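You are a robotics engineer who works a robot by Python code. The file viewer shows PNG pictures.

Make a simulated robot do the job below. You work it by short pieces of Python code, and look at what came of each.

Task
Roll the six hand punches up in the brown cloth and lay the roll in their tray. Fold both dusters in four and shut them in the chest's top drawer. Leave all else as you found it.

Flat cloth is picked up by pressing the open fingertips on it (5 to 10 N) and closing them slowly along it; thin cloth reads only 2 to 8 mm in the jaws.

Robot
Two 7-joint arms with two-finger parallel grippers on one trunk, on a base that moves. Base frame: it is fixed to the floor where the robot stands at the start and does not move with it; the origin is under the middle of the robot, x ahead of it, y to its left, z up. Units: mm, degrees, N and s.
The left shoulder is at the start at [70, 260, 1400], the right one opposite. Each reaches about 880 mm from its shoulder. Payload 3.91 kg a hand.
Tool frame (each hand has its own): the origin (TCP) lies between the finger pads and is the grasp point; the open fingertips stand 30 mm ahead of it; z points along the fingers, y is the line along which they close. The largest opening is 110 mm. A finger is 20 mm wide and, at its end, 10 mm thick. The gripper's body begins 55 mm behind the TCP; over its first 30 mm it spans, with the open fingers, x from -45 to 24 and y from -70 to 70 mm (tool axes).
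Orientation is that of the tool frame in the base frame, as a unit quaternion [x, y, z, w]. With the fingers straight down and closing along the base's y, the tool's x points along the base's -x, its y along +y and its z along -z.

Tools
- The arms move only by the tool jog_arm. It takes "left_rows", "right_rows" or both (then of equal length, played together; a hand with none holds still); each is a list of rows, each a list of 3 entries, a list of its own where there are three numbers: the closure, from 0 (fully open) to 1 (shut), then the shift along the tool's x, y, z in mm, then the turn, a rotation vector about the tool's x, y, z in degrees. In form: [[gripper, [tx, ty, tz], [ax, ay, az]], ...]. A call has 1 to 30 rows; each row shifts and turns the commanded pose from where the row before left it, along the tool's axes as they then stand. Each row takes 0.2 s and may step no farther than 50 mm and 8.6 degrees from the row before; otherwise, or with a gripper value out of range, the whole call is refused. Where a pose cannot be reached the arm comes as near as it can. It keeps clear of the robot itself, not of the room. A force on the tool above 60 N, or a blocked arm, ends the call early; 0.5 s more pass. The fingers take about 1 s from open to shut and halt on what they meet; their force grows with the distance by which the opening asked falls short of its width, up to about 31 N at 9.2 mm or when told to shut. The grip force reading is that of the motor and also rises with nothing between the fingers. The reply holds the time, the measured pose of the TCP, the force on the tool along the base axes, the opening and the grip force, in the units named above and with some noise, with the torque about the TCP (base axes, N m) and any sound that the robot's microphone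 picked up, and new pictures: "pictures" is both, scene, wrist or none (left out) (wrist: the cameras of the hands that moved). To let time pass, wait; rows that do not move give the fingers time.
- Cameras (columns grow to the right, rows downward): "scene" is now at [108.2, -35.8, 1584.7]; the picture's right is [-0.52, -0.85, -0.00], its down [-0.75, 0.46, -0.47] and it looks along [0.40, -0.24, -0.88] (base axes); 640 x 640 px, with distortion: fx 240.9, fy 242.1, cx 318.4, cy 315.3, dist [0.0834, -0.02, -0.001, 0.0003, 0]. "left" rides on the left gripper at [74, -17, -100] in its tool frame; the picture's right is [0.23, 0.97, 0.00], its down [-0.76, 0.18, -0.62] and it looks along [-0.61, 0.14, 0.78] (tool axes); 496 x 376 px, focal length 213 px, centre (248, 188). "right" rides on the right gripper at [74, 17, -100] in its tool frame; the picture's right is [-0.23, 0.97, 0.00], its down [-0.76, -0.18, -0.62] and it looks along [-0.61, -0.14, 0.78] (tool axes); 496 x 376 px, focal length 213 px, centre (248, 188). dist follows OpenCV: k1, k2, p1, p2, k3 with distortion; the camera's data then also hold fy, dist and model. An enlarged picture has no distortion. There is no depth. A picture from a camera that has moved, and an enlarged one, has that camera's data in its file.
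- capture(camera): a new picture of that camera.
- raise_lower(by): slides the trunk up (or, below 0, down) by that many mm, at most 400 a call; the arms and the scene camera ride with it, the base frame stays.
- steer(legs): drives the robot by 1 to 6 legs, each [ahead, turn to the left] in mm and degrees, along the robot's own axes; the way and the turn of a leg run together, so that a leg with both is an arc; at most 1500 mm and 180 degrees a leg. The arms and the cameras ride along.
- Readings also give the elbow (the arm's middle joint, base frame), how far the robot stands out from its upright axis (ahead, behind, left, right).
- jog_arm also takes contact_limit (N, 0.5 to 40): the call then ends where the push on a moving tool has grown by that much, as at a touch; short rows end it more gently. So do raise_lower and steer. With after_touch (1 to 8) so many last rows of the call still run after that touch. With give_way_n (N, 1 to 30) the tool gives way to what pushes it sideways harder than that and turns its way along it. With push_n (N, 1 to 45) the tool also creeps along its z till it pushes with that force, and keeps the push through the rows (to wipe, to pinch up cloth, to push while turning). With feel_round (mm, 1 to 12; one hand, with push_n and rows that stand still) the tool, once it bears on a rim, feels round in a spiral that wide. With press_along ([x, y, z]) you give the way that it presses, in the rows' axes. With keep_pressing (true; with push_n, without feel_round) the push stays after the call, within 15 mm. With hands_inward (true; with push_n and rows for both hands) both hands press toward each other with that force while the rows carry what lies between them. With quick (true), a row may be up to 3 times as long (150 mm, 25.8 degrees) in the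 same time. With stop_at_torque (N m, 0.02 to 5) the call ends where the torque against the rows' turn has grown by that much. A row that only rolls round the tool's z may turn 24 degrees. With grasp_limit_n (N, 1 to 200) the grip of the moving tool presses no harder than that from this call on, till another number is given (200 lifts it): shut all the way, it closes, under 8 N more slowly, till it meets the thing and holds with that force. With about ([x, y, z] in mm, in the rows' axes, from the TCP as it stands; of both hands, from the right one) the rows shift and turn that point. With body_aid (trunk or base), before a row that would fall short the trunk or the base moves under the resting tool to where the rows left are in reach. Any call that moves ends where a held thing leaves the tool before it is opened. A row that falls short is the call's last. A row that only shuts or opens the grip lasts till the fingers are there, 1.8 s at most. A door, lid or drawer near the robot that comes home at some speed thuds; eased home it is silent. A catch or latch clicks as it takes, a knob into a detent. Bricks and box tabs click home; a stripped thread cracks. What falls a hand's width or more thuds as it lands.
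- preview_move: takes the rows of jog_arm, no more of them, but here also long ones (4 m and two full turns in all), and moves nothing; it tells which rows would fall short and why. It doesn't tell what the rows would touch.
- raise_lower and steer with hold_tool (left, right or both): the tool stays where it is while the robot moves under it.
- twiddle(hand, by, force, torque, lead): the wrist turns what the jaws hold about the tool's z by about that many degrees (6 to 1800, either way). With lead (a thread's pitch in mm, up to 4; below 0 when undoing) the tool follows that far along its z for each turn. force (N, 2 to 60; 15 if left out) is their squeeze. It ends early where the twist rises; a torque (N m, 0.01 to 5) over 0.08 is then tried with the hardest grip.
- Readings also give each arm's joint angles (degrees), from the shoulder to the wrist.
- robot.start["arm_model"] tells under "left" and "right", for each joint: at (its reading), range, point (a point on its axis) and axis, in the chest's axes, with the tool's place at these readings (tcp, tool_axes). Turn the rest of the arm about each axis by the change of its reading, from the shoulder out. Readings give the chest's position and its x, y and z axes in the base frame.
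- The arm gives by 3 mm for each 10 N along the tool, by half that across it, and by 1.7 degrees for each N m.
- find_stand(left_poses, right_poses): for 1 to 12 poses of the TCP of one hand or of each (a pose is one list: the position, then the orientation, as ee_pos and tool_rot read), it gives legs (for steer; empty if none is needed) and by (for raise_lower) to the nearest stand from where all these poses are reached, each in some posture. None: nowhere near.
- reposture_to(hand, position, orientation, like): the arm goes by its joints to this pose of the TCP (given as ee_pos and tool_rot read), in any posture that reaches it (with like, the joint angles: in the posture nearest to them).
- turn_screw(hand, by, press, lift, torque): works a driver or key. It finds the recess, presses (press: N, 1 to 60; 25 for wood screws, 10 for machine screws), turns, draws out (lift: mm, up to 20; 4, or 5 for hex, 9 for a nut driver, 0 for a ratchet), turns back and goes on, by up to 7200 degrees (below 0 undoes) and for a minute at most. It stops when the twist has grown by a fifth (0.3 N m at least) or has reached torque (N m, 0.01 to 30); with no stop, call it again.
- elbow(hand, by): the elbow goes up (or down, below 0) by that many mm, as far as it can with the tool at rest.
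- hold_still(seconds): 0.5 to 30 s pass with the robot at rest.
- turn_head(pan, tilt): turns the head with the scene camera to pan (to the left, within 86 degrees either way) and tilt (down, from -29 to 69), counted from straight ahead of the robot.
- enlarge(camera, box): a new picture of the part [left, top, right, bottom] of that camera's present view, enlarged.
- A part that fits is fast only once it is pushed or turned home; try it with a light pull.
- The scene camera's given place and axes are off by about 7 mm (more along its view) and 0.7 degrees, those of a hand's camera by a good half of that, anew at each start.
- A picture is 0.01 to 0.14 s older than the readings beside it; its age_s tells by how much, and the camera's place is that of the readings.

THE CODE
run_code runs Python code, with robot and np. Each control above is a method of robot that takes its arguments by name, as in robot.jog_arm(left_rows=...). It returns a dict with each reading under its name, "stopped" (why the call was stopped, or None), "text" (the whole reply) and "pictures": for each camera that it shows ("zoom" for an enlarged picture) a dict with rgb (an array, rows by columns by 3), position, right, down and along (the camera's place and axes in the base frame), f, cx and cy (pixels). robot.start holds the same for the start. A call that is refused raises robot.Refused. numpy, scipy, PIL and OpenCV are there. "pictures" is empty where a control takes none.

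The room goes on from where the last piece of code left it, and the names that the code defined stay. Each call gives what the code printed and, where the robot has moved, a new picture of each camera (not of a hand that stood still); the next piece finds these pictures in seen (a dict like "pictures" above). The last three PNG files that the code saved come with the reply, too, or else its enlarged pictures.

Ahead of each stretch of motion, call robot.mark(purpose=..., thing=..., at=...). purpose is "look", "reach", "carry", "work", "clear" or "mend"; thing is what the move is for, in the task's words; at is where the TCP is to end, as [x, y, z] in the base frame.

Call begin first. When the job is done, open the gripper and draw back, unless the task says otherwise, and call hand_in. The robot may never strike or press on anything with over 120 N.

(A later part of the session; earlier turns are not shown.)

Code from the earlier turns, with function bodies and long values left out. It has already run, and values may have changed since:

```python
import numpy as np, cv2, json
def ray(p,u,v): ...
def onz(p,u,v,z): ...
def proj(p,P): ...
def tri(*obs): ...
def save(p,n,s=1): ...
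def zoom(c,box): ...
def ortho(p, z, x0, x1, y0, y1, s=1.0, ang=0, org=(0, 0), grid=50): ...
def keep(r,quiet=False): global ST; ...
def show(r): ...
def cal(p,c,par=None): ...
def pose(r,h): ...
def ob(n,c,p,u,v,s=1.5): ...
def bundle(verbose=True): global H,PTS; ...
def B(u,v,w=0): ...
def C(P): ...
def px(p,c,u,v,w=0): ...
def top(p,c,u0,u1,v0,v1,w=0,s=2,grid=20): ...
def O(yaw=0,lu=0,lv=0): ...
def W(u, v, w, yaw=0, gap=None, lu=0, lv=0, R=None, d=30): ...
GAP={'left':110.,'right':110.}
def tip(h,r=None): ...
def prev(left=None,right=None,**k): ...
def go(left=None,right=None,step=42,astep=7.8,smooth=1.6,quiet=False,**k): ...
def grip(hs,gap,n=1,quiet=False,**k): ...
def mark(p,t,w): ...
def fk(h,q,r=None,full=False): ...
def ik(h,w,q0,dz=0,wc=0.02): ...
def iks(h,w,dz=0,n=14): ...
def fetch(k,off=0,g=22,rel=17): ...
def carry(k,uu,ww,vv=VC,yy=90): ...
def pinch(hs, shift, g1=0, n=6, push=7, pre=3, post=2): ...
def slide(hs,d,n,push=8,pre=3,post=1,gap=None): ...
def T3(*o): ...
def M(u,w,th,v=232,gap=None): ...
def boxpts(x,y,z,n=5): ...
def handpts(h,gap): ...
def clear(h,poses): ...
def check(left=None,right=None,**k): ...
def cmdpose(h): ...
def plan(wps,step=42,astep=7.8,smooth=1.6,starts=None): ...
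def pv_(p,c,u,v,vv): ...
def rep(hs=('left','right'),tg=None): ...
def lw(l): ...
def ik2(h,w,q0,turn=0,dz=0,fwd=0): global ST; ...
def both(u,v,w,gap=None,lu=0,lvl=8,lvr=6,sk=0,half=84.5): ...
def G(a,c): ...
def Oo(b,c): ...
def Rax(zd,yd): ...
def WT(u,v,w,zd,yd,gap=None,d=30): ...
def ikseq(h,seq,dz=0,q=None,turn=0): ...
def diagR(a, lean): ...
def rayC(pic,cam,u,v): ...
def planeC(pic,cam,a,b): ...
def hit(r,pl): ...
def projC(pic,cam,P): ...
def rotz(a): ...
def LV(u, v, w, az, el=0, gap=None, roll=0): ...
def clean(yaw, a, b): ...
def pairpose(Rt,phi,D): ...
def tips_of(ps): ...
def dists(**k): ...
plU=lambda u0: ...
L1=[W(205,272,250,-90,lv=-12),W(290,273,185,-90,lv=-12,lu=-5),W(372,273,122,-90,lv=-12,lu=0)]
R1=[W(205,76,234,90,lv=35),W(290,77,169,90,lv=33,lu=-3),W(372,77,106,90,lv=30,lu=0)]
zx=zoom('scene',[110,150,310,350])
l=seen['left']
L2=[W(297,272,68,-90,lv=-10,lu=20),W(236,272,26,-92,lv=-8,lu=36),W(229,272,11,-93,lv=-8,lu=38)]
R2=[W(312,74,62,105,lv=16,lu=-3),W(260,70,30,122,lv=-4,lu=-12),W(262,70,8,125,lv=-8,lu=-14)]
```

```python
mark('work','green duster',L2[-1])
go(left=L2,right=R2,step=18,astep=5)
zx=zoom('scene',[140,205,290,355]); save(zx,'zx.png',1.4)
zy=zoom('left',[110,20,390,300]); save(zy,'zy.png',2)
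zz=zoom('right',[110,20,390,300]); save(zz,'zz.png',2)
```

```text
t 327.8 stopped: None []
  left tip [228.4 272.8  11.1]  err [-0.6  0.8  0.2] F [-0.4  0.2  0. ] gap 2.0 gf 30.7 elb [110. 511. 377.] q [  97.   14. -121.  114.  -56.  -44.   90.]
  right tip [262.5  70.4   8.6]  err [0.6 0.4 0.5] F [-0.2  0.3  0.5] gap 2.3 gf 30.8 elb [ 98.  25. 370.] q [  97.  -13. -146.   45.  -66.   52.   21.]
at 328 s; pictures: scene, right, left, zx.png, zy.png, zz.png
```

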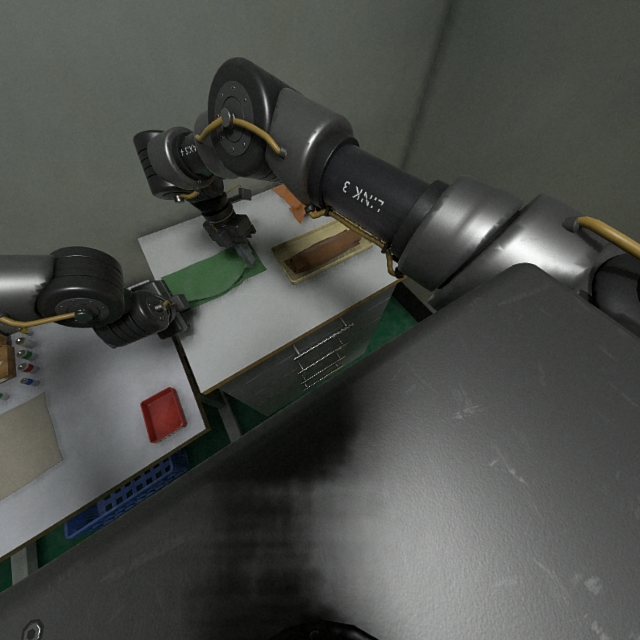

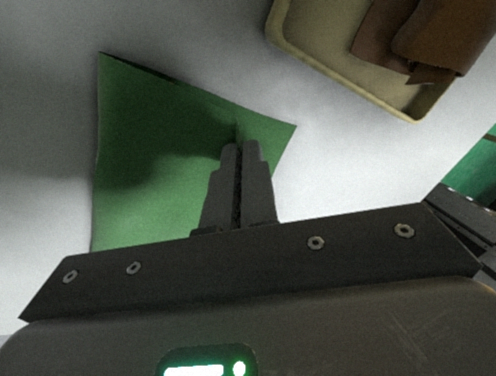

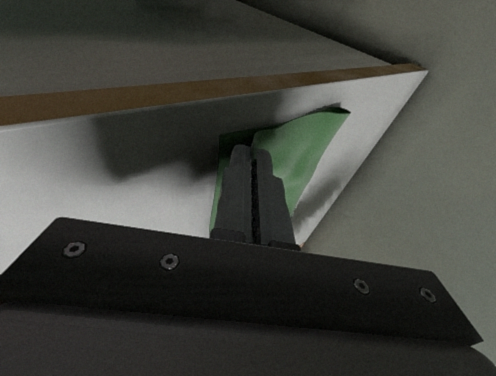

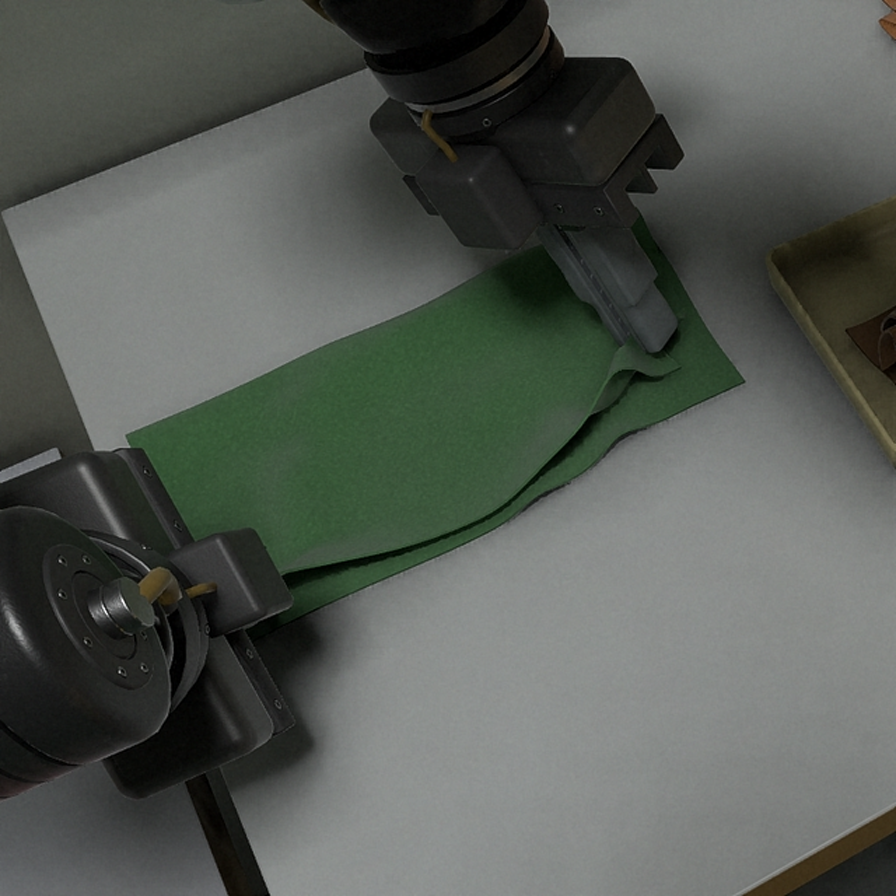

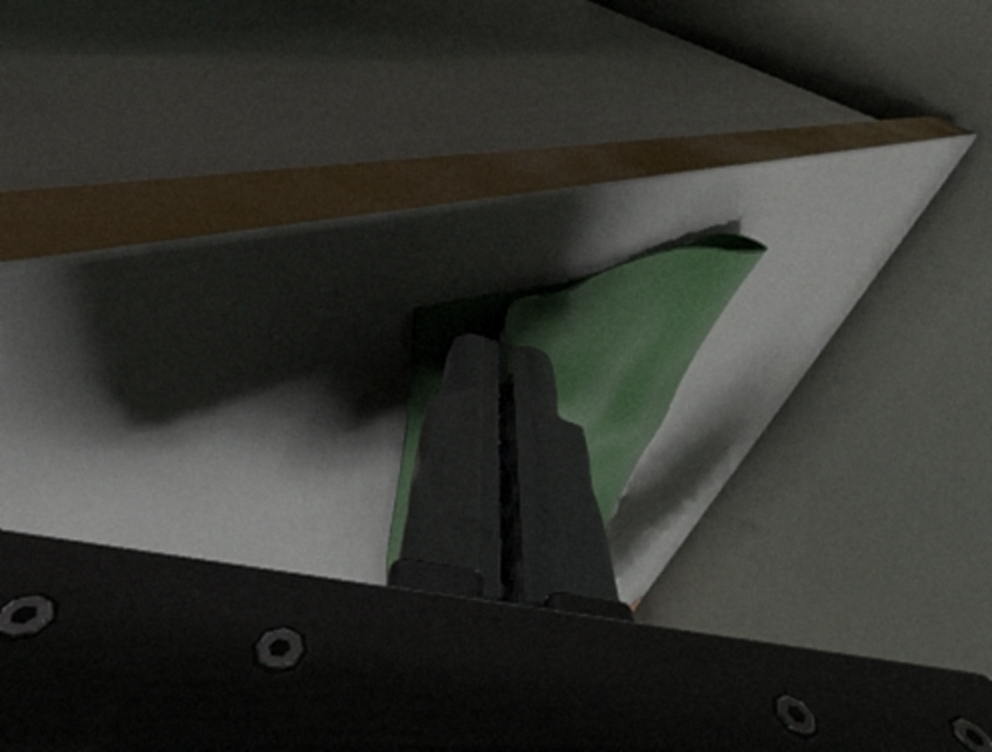

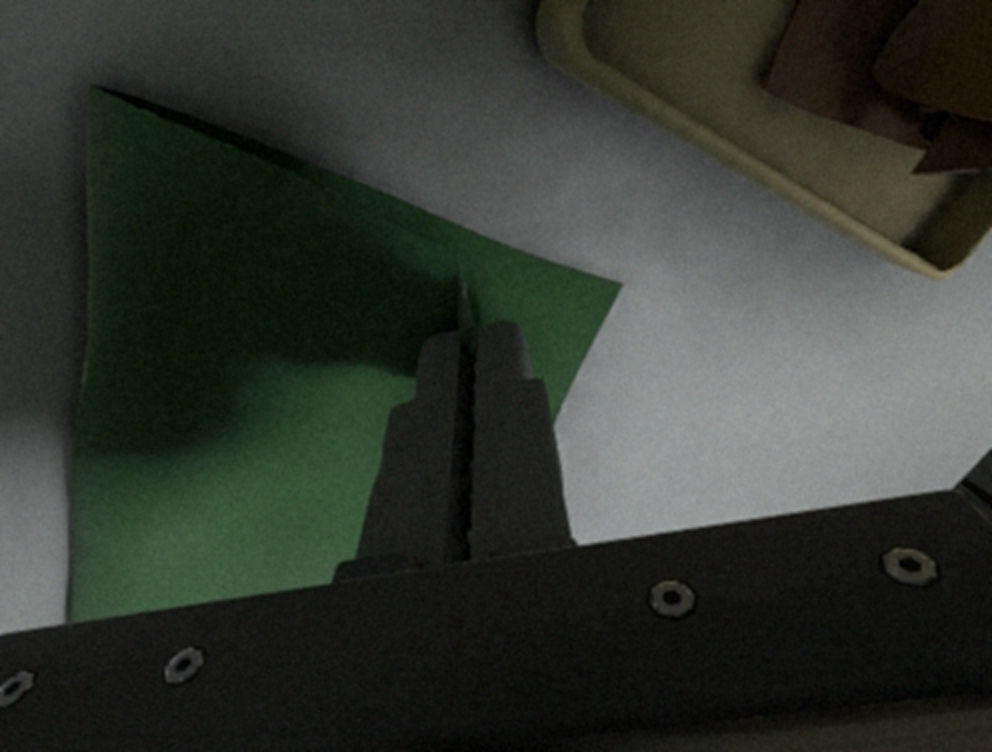

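```python
def gval(gap): return float(np.clip(1-gap/110,0,1))
def tool_of(h,dC):
    R=pose(ST,h)[1]
    dB=np.array(B(*dC))-np.array(B(0,0,0))
    return R.T@dB
def press_rows(h,steps,push,**k):
    # steps: list of (gap, (du,dv,dw))
    rows=[[gval(g),[float(x) for x in tool_of(h,d)],[0,0,0]] for g,d in steps]
    r=robot.jog_arm(**{h+'_rows':rows},push_n=push,**k); keep(r,True); GAP[h]=steps[-1][0]; rep([h]); return r
mark('work','green duster',W(250,60,-2,125))
go(left=[W(229,272,11,-93,lv=-8,lu=38,gap=14)],right=[W(262,70,0,128)],astep=5)
d=np.array([-np.cos(np.radians(38)),-np.sin(np.radians(38)),0])
steps=[(0,(0,0,0))]*2+[(g,d*3.2) for g in (12,18,24,29,34)]+[(34,(0,0,0))]
r=press_rows('right',steps,4)
zx=zoom('scene',[140,205,290,355]); save(zx,'zx.png',1.4)
zz=zoom('right',[110,20,390,300]); save(zz,'zz.png',2)
```

```text
t 329.3 stopped: None []
  left tip [228.6 272.1  11.1]  err [-0.3  0.2  0.2] F [-0.4  0.3  0. ] gap 12.9 gf 0.0 elb [109. 513. 376.] q [  97.   14. -121.  114.  -56.  -44.   89.]
  right tip [262.4  70.1   3.3]  err [0.3 0.  3.3] F [ 0.1 -1.2  5.3] gap 2.3 gf 30.5 elb [108. -87. 401.] q [ 101.    6. -126.   75.  -58.   19.   33.]
t 331.1 stopped: None []
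  right tip [249.6  60.2   0.8]  F [ 0.1 -0.4  0. ] gap 33.5 gf 0.2 elb [ 106. -102.  403.] q [ 101.    8. -126.   79.  -58.   17.   35.]
at 331 s; pictures: scene, right, left, zx.png, zz.png
```

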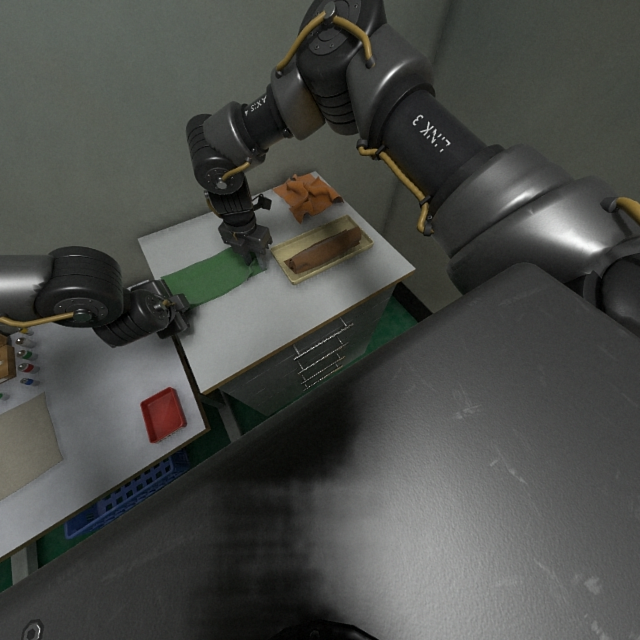

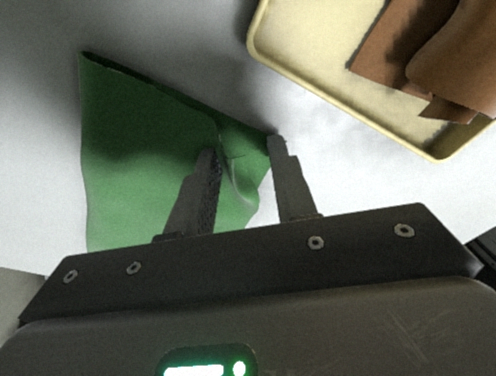

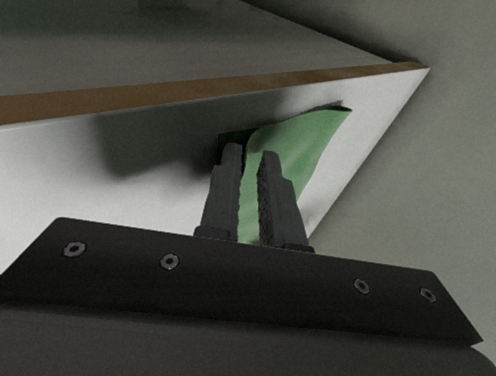

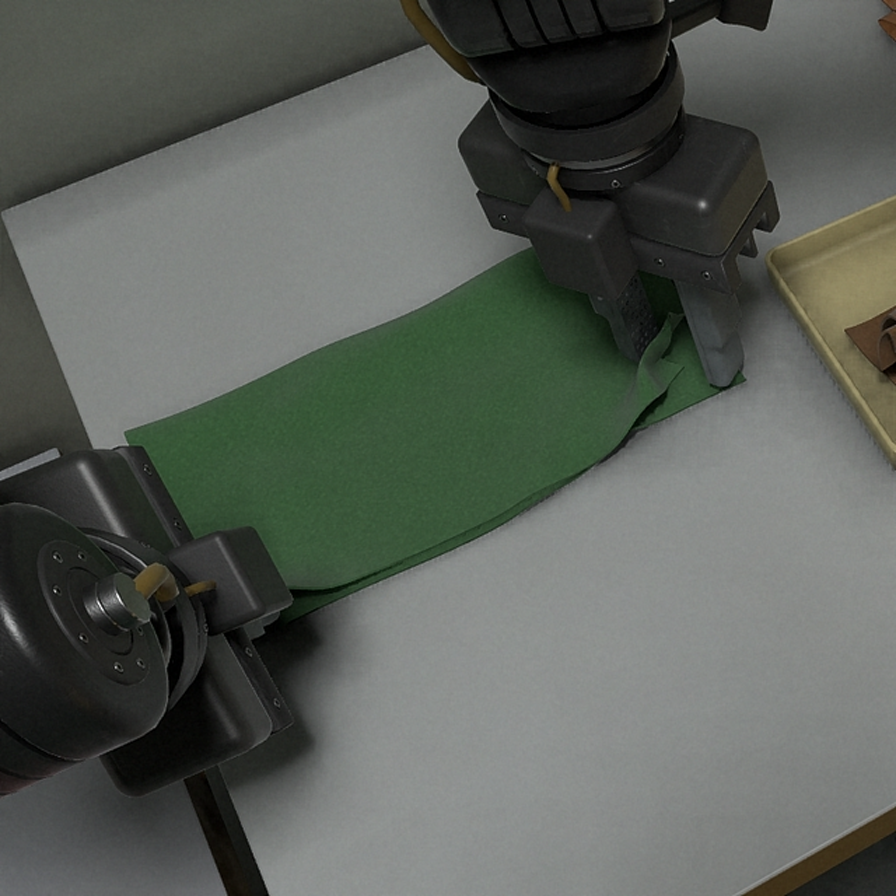

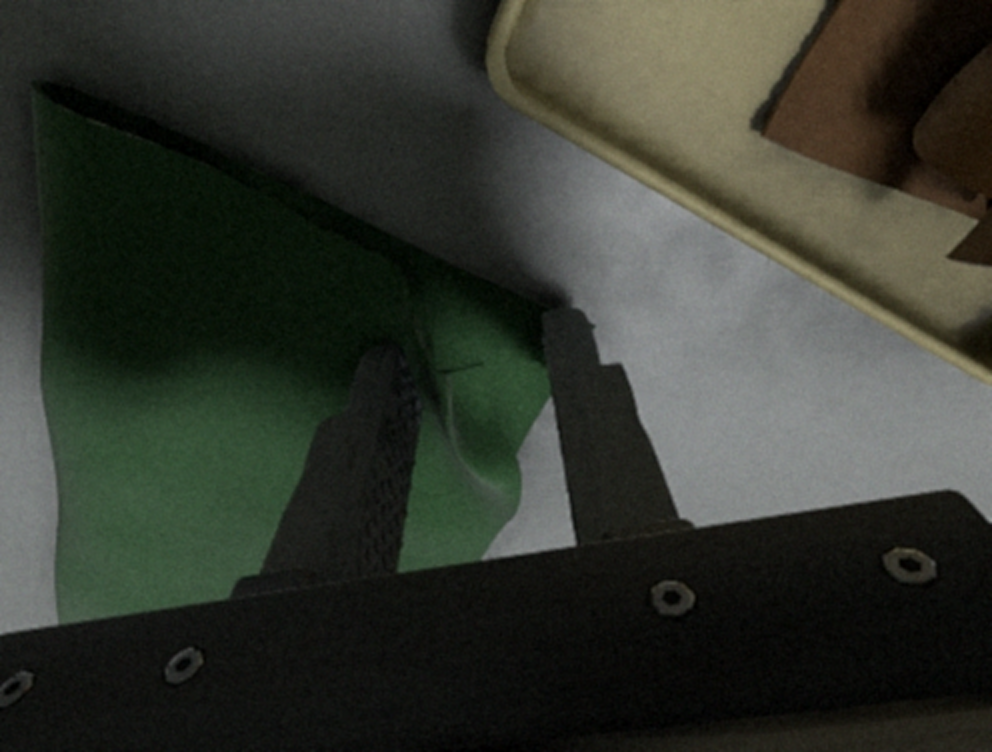

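```python
zx=zoom('scene',[225,240,275,290]); save(zx,'zx.png',1.4)
zz=zoom('right',[195,105,295,205]); save(zz,'zz.png',2)
```

```text
at 331 s; pictures: zx.png, zz.png
```

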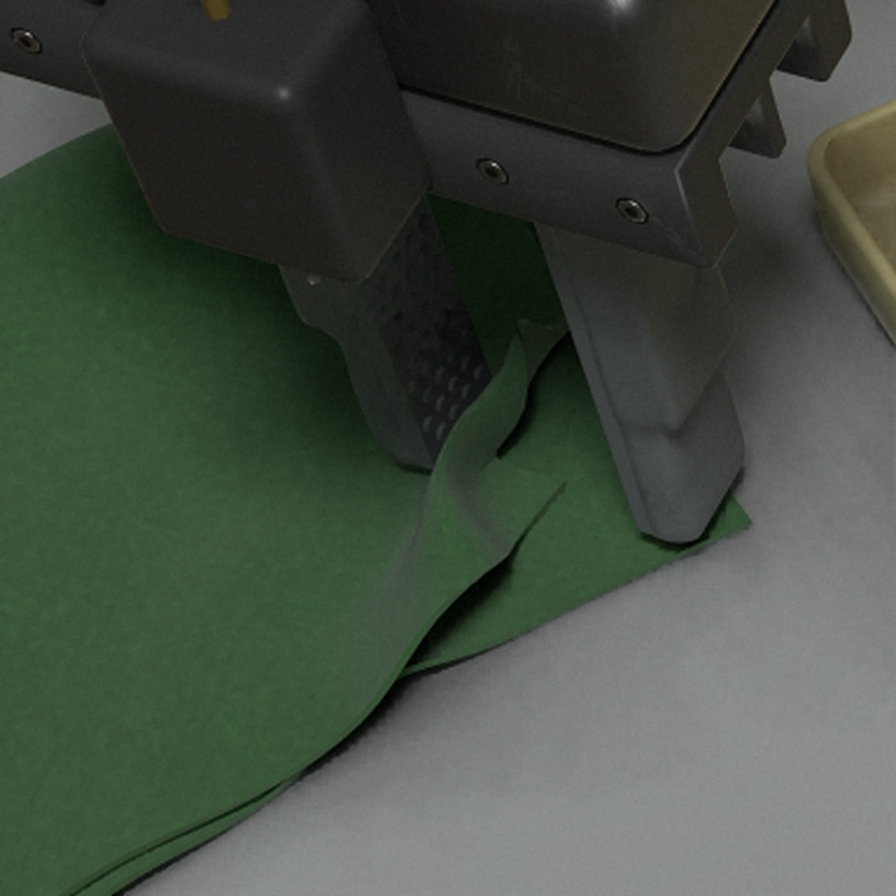

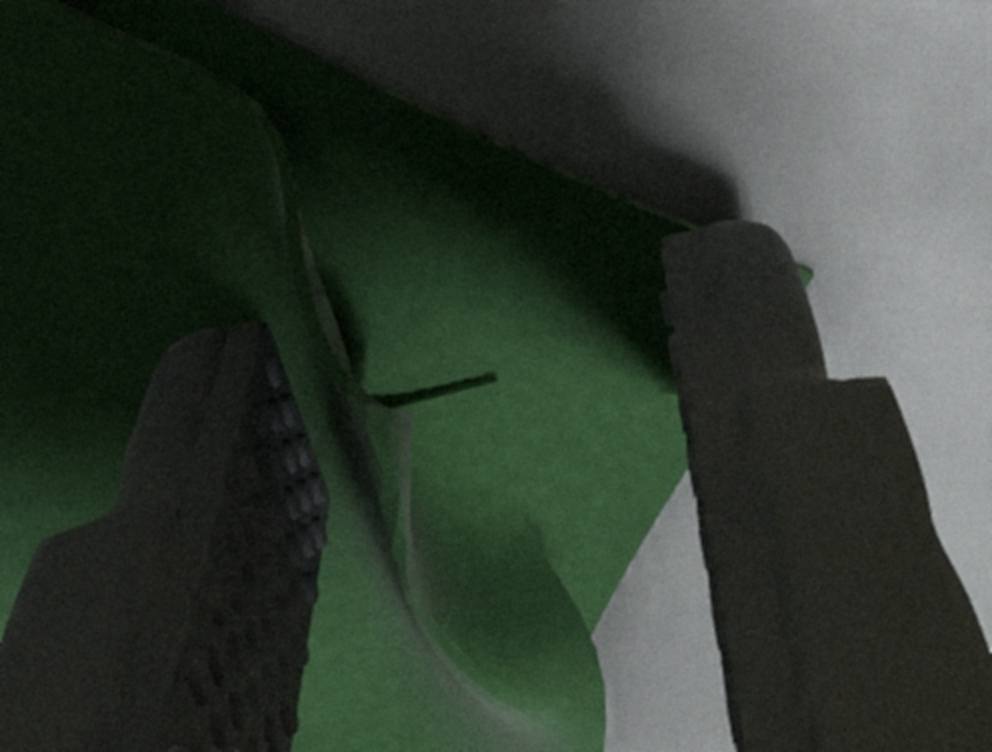

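```python
tp=T3(('scene',zx,566/1.4,482/1.4),('right',zz,496/2,377/2)); ft=T3(('scene',zx,497/1.4,457/1.4),('right',zz,385/2,403/2)); bc=T3(('scene',zx,750/1.4,522/1.4),('right',zz,813/2,273/2))
print(tp,ft,bc)
print(T3(('scene',zx,520/1.4,322/1.4),('right',zz,280/2,160/2)))
t=tip('right'); print(t)
for P in (tp[0],ft[0],bc[0]):
    print('along d',(P-t)@d,' across',(P-t)@np.array([-d[1],d[0],0]))
for p in [(510,553),(440,615)]:
    P=np.array(px(zx,'scene',p[0]/1.4,p[1]/1.4,3)); print(P.round(),'along d',(P-t)@d,' across',(P-t)@np.array([-d[1],d[0],0]))
```

```text
(array([249.4,  62.3,  -1.8]), [0.1, 0.1]) (array([258.2,  69. ,  -0.6]), [0.5, 0.5]) (array([227.6,  41.5,  -3.1]), [0.1, 0.1])
(array([276.4,  52.4,   2.1]), [3.4, 3.4])
[249.6  60.2   0.8]
along d -1.1220590684061769  across -1.73949193034502
along d -12.181485584827229  across -1.6013429966442765
along d 28.86233404699406  across 1.2297115825754361
[237.  76.   3.] along d -0.0019396233954639323  across -20.401912179223103
[232.  90.   3.] along d -4.698743069845143  across -34.62938615648419
at 331 s; pictures: none, as the robot has not moved
```

```python
c=t+d*(-17.5)+np.array([-d[1],d[0],0])*(-3)
mark('mend','green duster',W(c[0],c[1],-3,128))
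go(right=[W(t[0]-d[0]*8,t[1]-d[1]*8,7,128,gap=20),W(c[0],c[1],6,128,gap=13),W(c[0],c[1],4,128,gap=13),W(c[0],c[1],-3.2,128,gap=13)],step=6)
steps=[(13,(0,0,0))]*2+[(g,d*2.6) for g in (18,23,28,34,39)]+[(39,(0,0,0))]
r=press_rows('right',steps,5)
zx=zoom('scene',[215,235,285,305]); save(zx,'zx.png',1.4)
zz=zoom('right',[170,85,320,235]); save(zz,'zz.png',2)
```

```text
t 332.9 stopped: None []
  right tip [260.9  73.5  -2.3]  err [-0.6  0.   0.9] F [-0.5 -0.3  3.3] gap 12.5 gf 0.4 elb [108. -83. 396.] q [ 100.    5. -126.   74.  -58.   19.   33.]
t 334.9 stopped: None []
  right tip [250.9  66.1  -2.4]  F [-0.4  0.1  5.8] gap 39.4 gf 0.0 elb [107. -96. 399.] q [ 100.    7. -125.   78.  -58.   17.   34.]
at 335 s; pictures: scene, right, zx.png, zz.png
```

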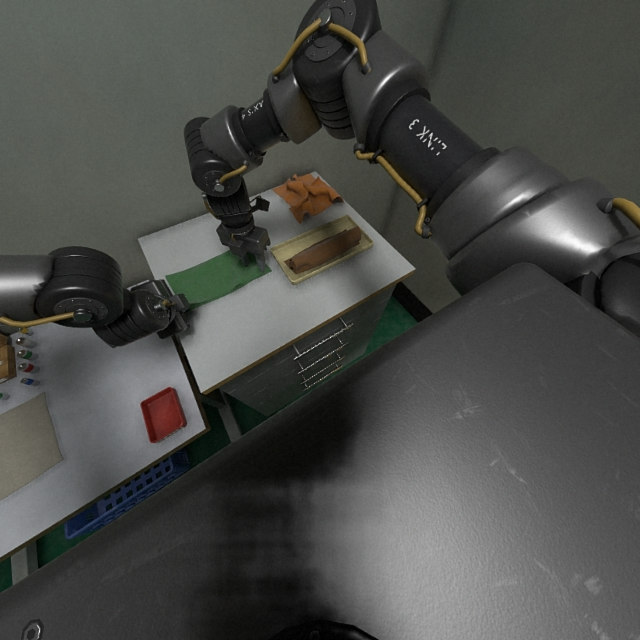

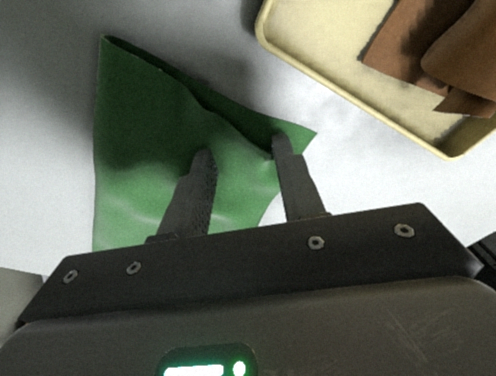

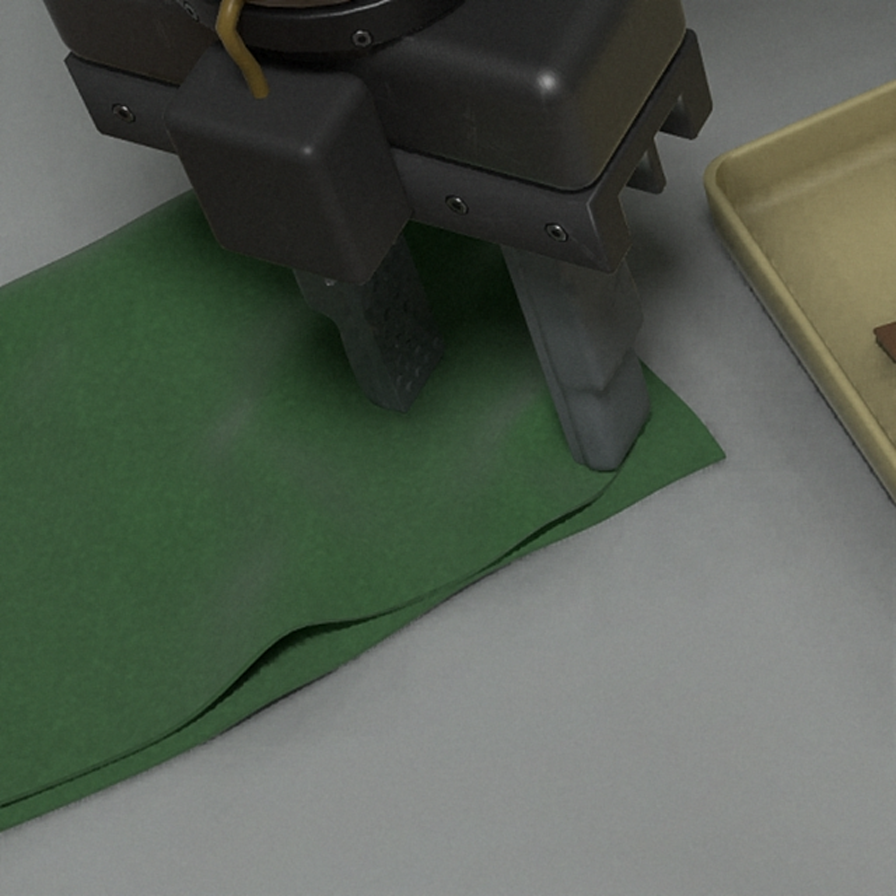

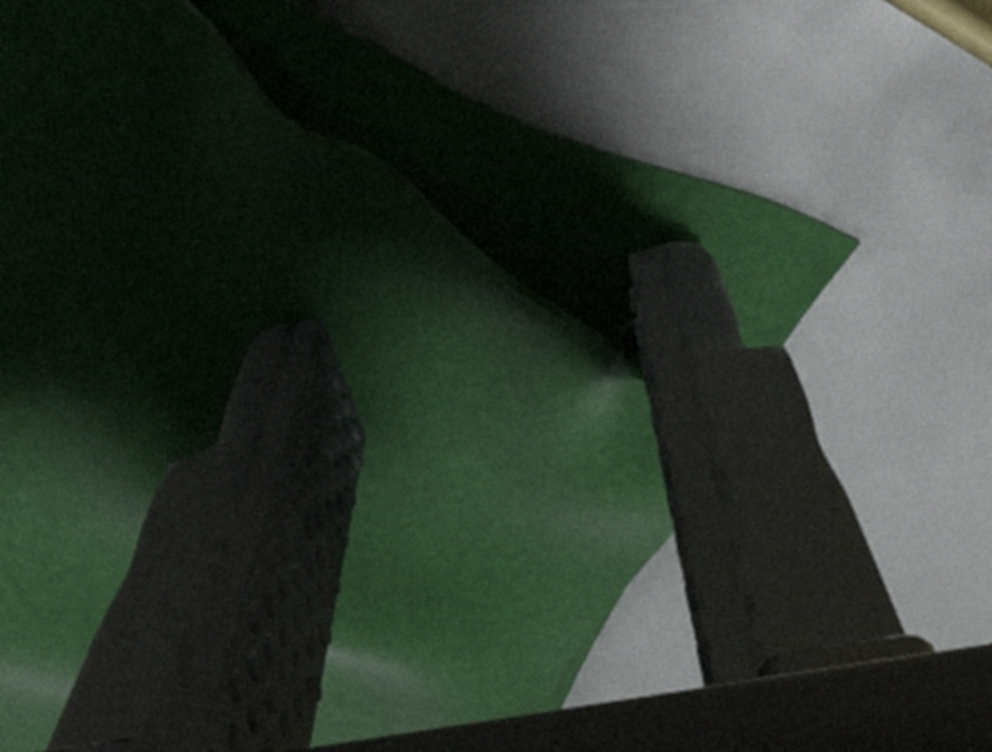

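```python
t=tip('right')
Rw=[W(t[0],t[1],40,122,gap=42),W(275,-30,115,95,gap=44),W(315,-165,115,45,gap=46,lu=5)]
Lw=[W(200,277,46,-92,lv=-10,lu=38,gap=20),LV(150,280,120,-62,38,gap=40),LV(105,250,142,-56,10,gap=50)]
check(left=Lw,right=Rw)
```

```text
left near: {('fin', 'top'): (12, 1)}
  right near: {('fin', 'top'): (11, 1), ('fin', 'tray'): (28, 1)}
17 rows: every row is in reach
at 335 s; pictures: scene
```

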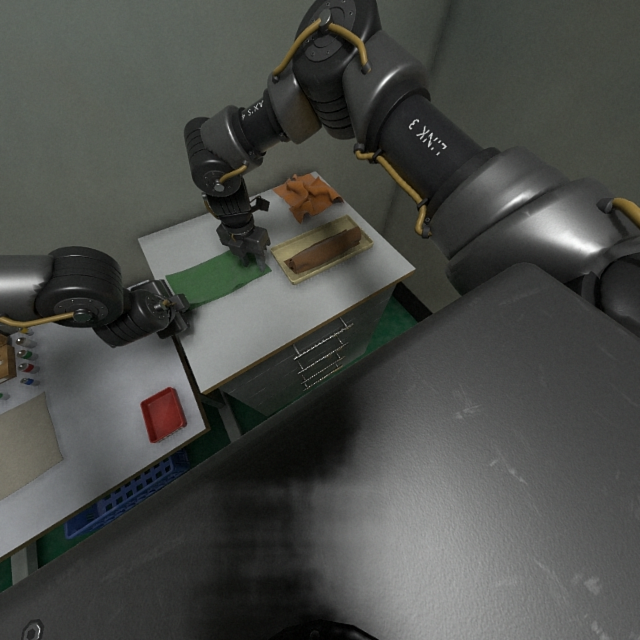

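```python
zo=zoom('scene',[268,160,348,240]); save(zo,'zo.png',1.4)
mark('reach','orange duster',Rw[-1])
go(left=Lw,right=Rw)
zg=zoom('scene',[140,205,290,355]); save(zg,'zg.png',1.4)
zz=zoom('right',[100,0,400,228]); save(zz,'zz.png',2)
```

```text
t 339.0 stopped: None []
  left tip [105.2 250.9 141.9]  err [ 0.3  1.  -0.1] F [0.  0.3 0.1] gap 50.7 gf 0.1 elb [-57. 735. 210.] q [ 57.  54. -96. 140.  17. -29.  52.]
  right tip [ 315.1 -165.2  115.6]  err [ 0.1 -0.2  0.6] F [-0.3 -0.1 -0.1] gap 45.2 gf 0.2 elb [  61. -236.  439.] q [ 108.   29. -118.   66.  -74.   19.   81.]
at 339 s; pictures: scene, right, left, zo.png, zg.png, zz.png
```

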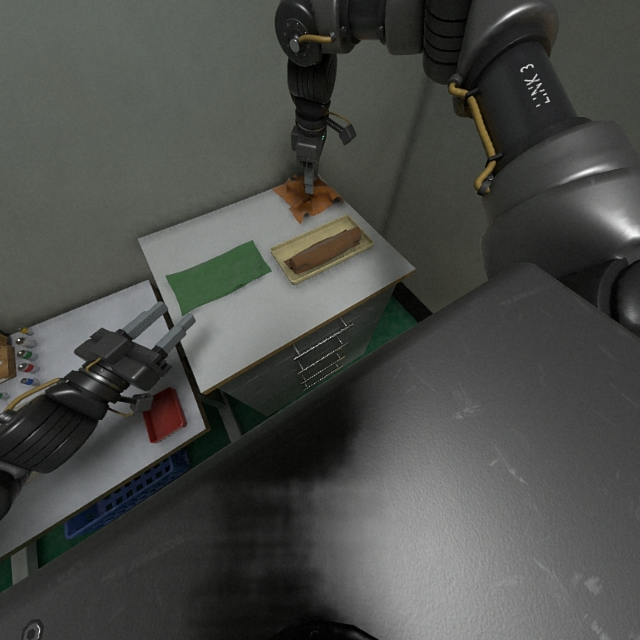

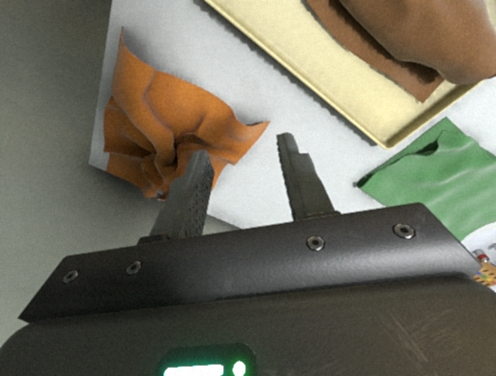

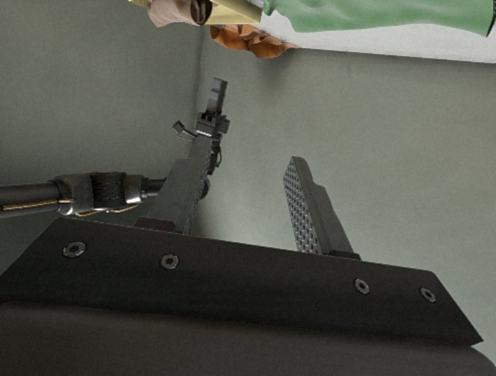

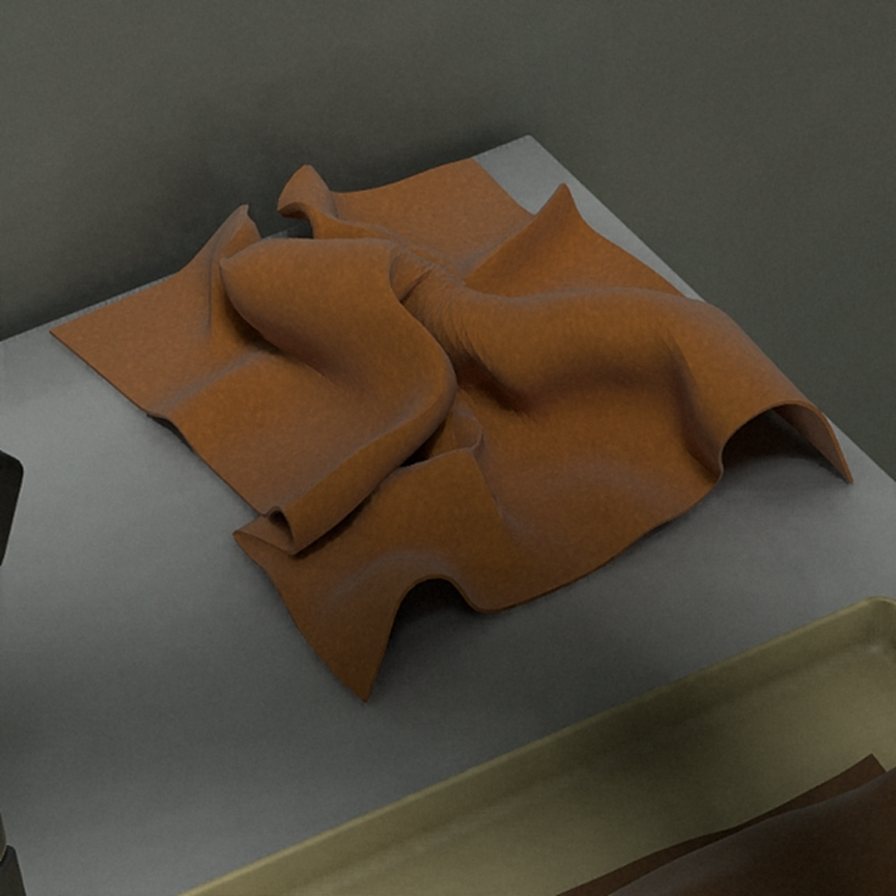

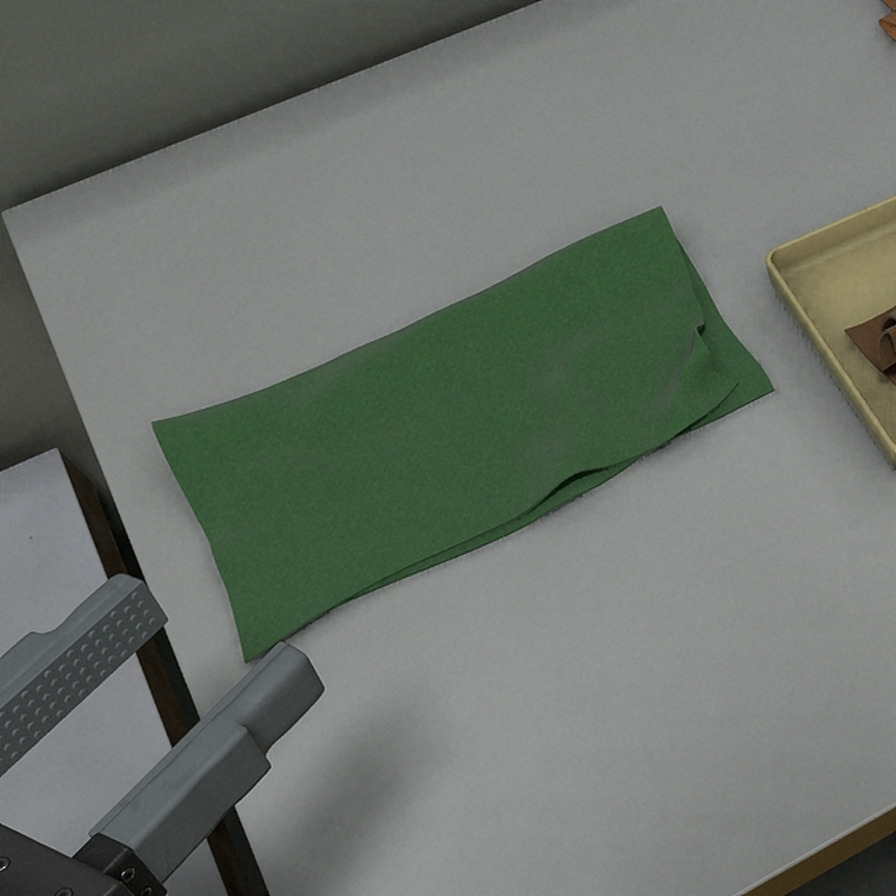

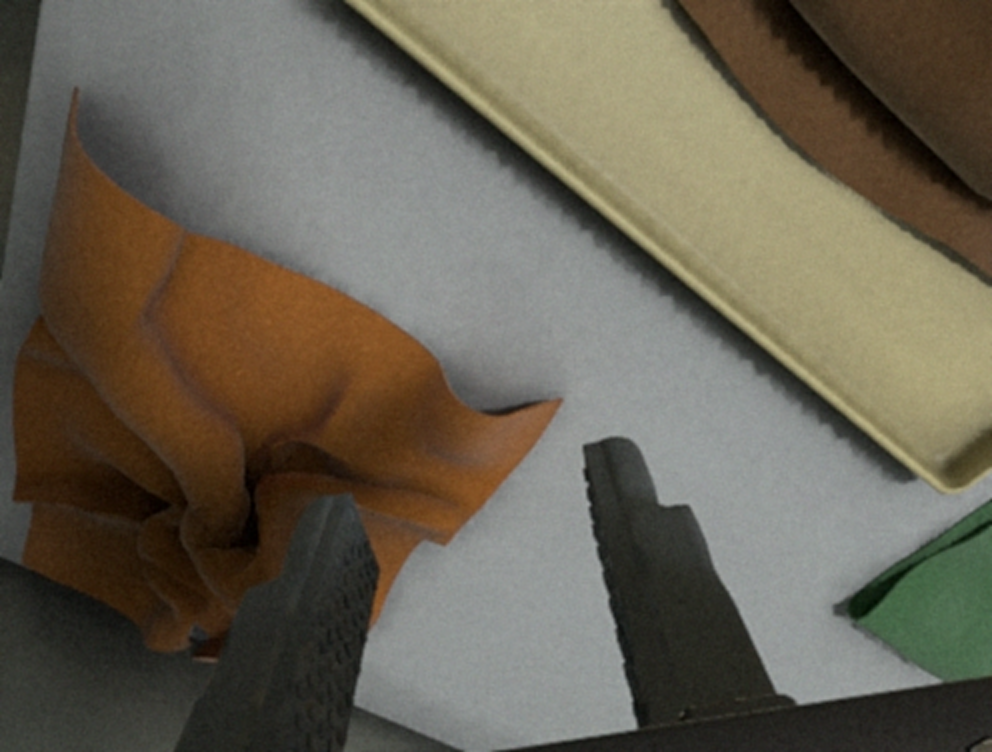

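```python
zz2=zoom('right',[190,95,290,185]); save(zz2,'zz2.png',2)
print('tip',T3(('scene',zo,366/1.4,702/1.4),('right',zz,563/2,399/2)))
print('leftfold',T3(('scene',zo,234/1.4,535/1.4),('right',zz,445/2,545/2)))
print('foot',T3(('scene',zo,485/1.4,611/1.4),('right',zz,438/2,362/2)))
print('crown',T3(('scene',zo,432/1.4,577/1.4),('right',zz,478/2,412/2)))
print('NR tip',T3(('scene',zo,851/1.4,485/1.4),('right',zz,76/2,88/2)))
print('x',T3(('scene',zo,720/1.4,478/1.4),('right',zz,185/2,232/2)))
for p in [(152,423),(661,207),(774,390),(738,383),(245,662)]:
    print(p,np.round(px(zg,'scene',p[0]/1.4,p[1]/1.4,0),0))
```

```text
tip (array([ 329. , -128.7,   -2.5]), [0.2, 0.2])
leftfold (array([ 409.3, -131.6,   -1.9]), [0.2, 0.2])
foot (array([ 339.7, -174. ,    0.9]), [1.0, 1.0])
crown (array([ 338.9, -156.9,   20.6]), [1.0, 1.0])
NR tip (array([ 329.9, -296.5,   -3.2]), [0.1, 0.1])
x (array([ 345.4, -258.7,    5.3]), [0.9, 0.9])
(152, 423) [351. 282.   0.]
(661, 207) [347.  28.   0.]
(774, 390) [213.  34.   0.]
(738, 383) [225.  46.   0.]
(245, 662) [205. 285.   0.]
at 339 s; pictures: zz2.png
```

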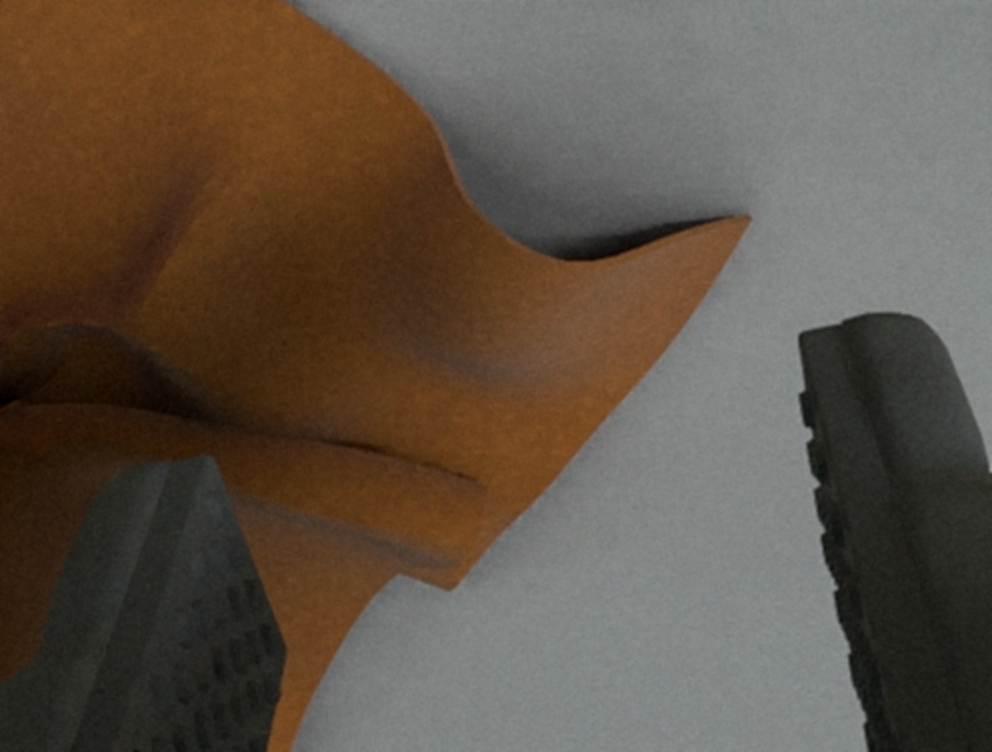

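```python
cO=(351.5,-143.7)
Rw=[W(cO[0]-4,cO[1]-2,40,56,gap=38),W(*cO,12,57,gap=38),W(*cO,-3.5,57,gap=38)]
check(right=Rw,step=30)
mark('reach','orange duster',Rw[-1])
go(right=Rw[:2],step=35,quiet=True); go(right=Rw[2:],step=7)
zz=zoom('right',[170,85,320,235]); save(zz,'zz.png',2)
```

```text
right near: {('fin', 'top'): (-1, 6), ('fin', 'body'): (28, 6)}
6 rows: every row is in reach
t 342.0 stopped: None []
  right tip [ 351.4 -144.6   -2.7]  err [-0.  -1.   0.8] F [-0.2 -0.2  0.5] gap 36.3 gf 0.2 elb [ 106. -134.  344.] q [  93.   12. -133.   35.  -64.   36.   62.]
at 342 s; pictures: scene, right, zz.png
```

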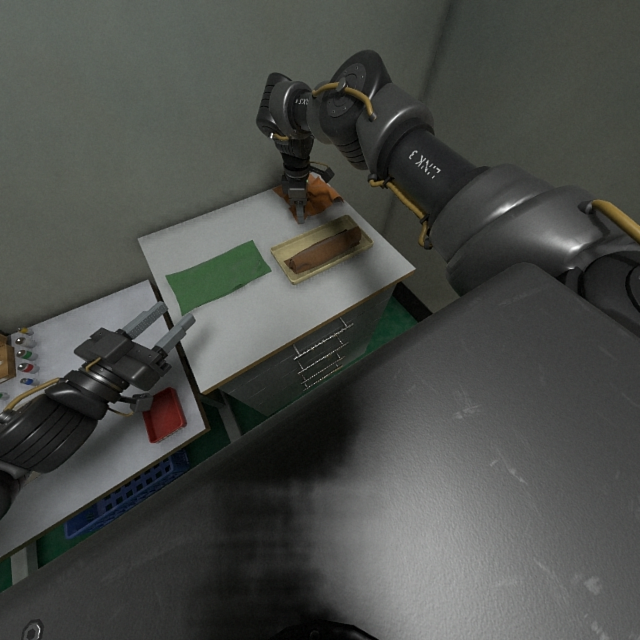

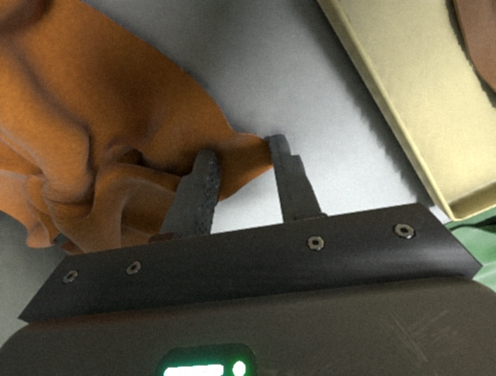

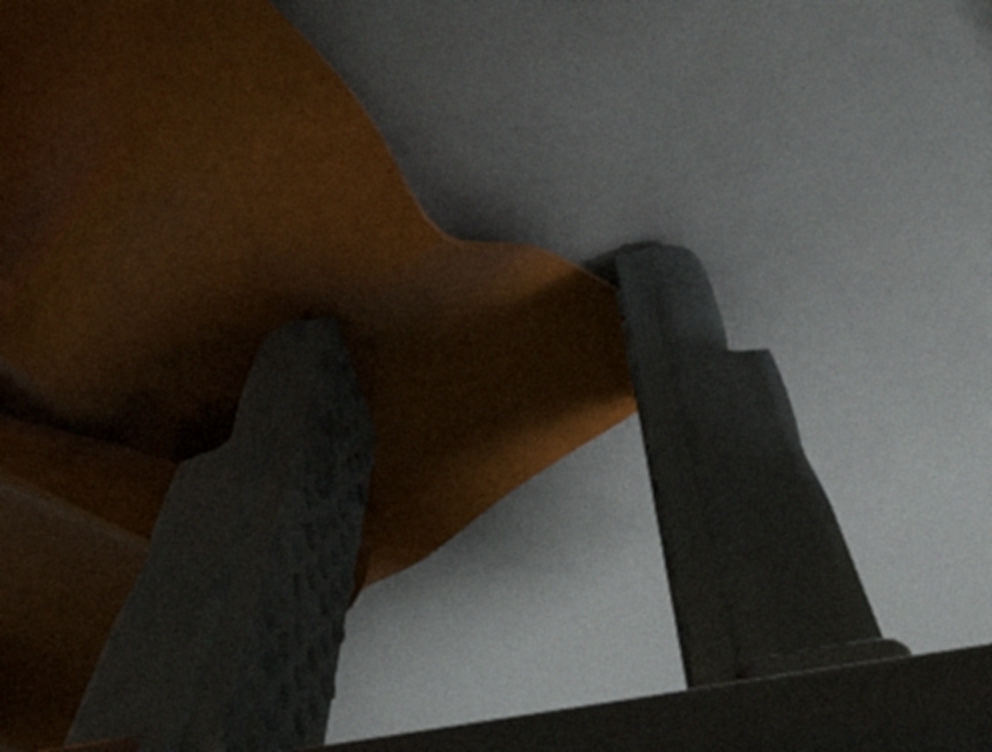

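```python
mark('work','orange duster',Rw[-1])
z0=(0,0,0)
steps=[(38,z0)]*3+[(g,z0) for g in (31,24,17,10,4,0)]+[(0,z0)]*2
r=press_rows('right',steps,9)
zz=zoom('right',[170,85,320,235]); save(zz,'zz.png',2)
zx=zoom('scene',[270,180,330,240]); save(zx,'zx.png',1.4)
```

```text
t 350.2 stopped: None []
  right tip [ 351.2 -143.8   -3.2]  F [ 0.  -0.1  9.2] gap 1.6 gf 30.9 elb [ 106. -136.  344.] q [  92.   13. -133.   35.  -64.   35.   63.]
at 350 s; pictures: scene, right, zz.png, zx.png
```

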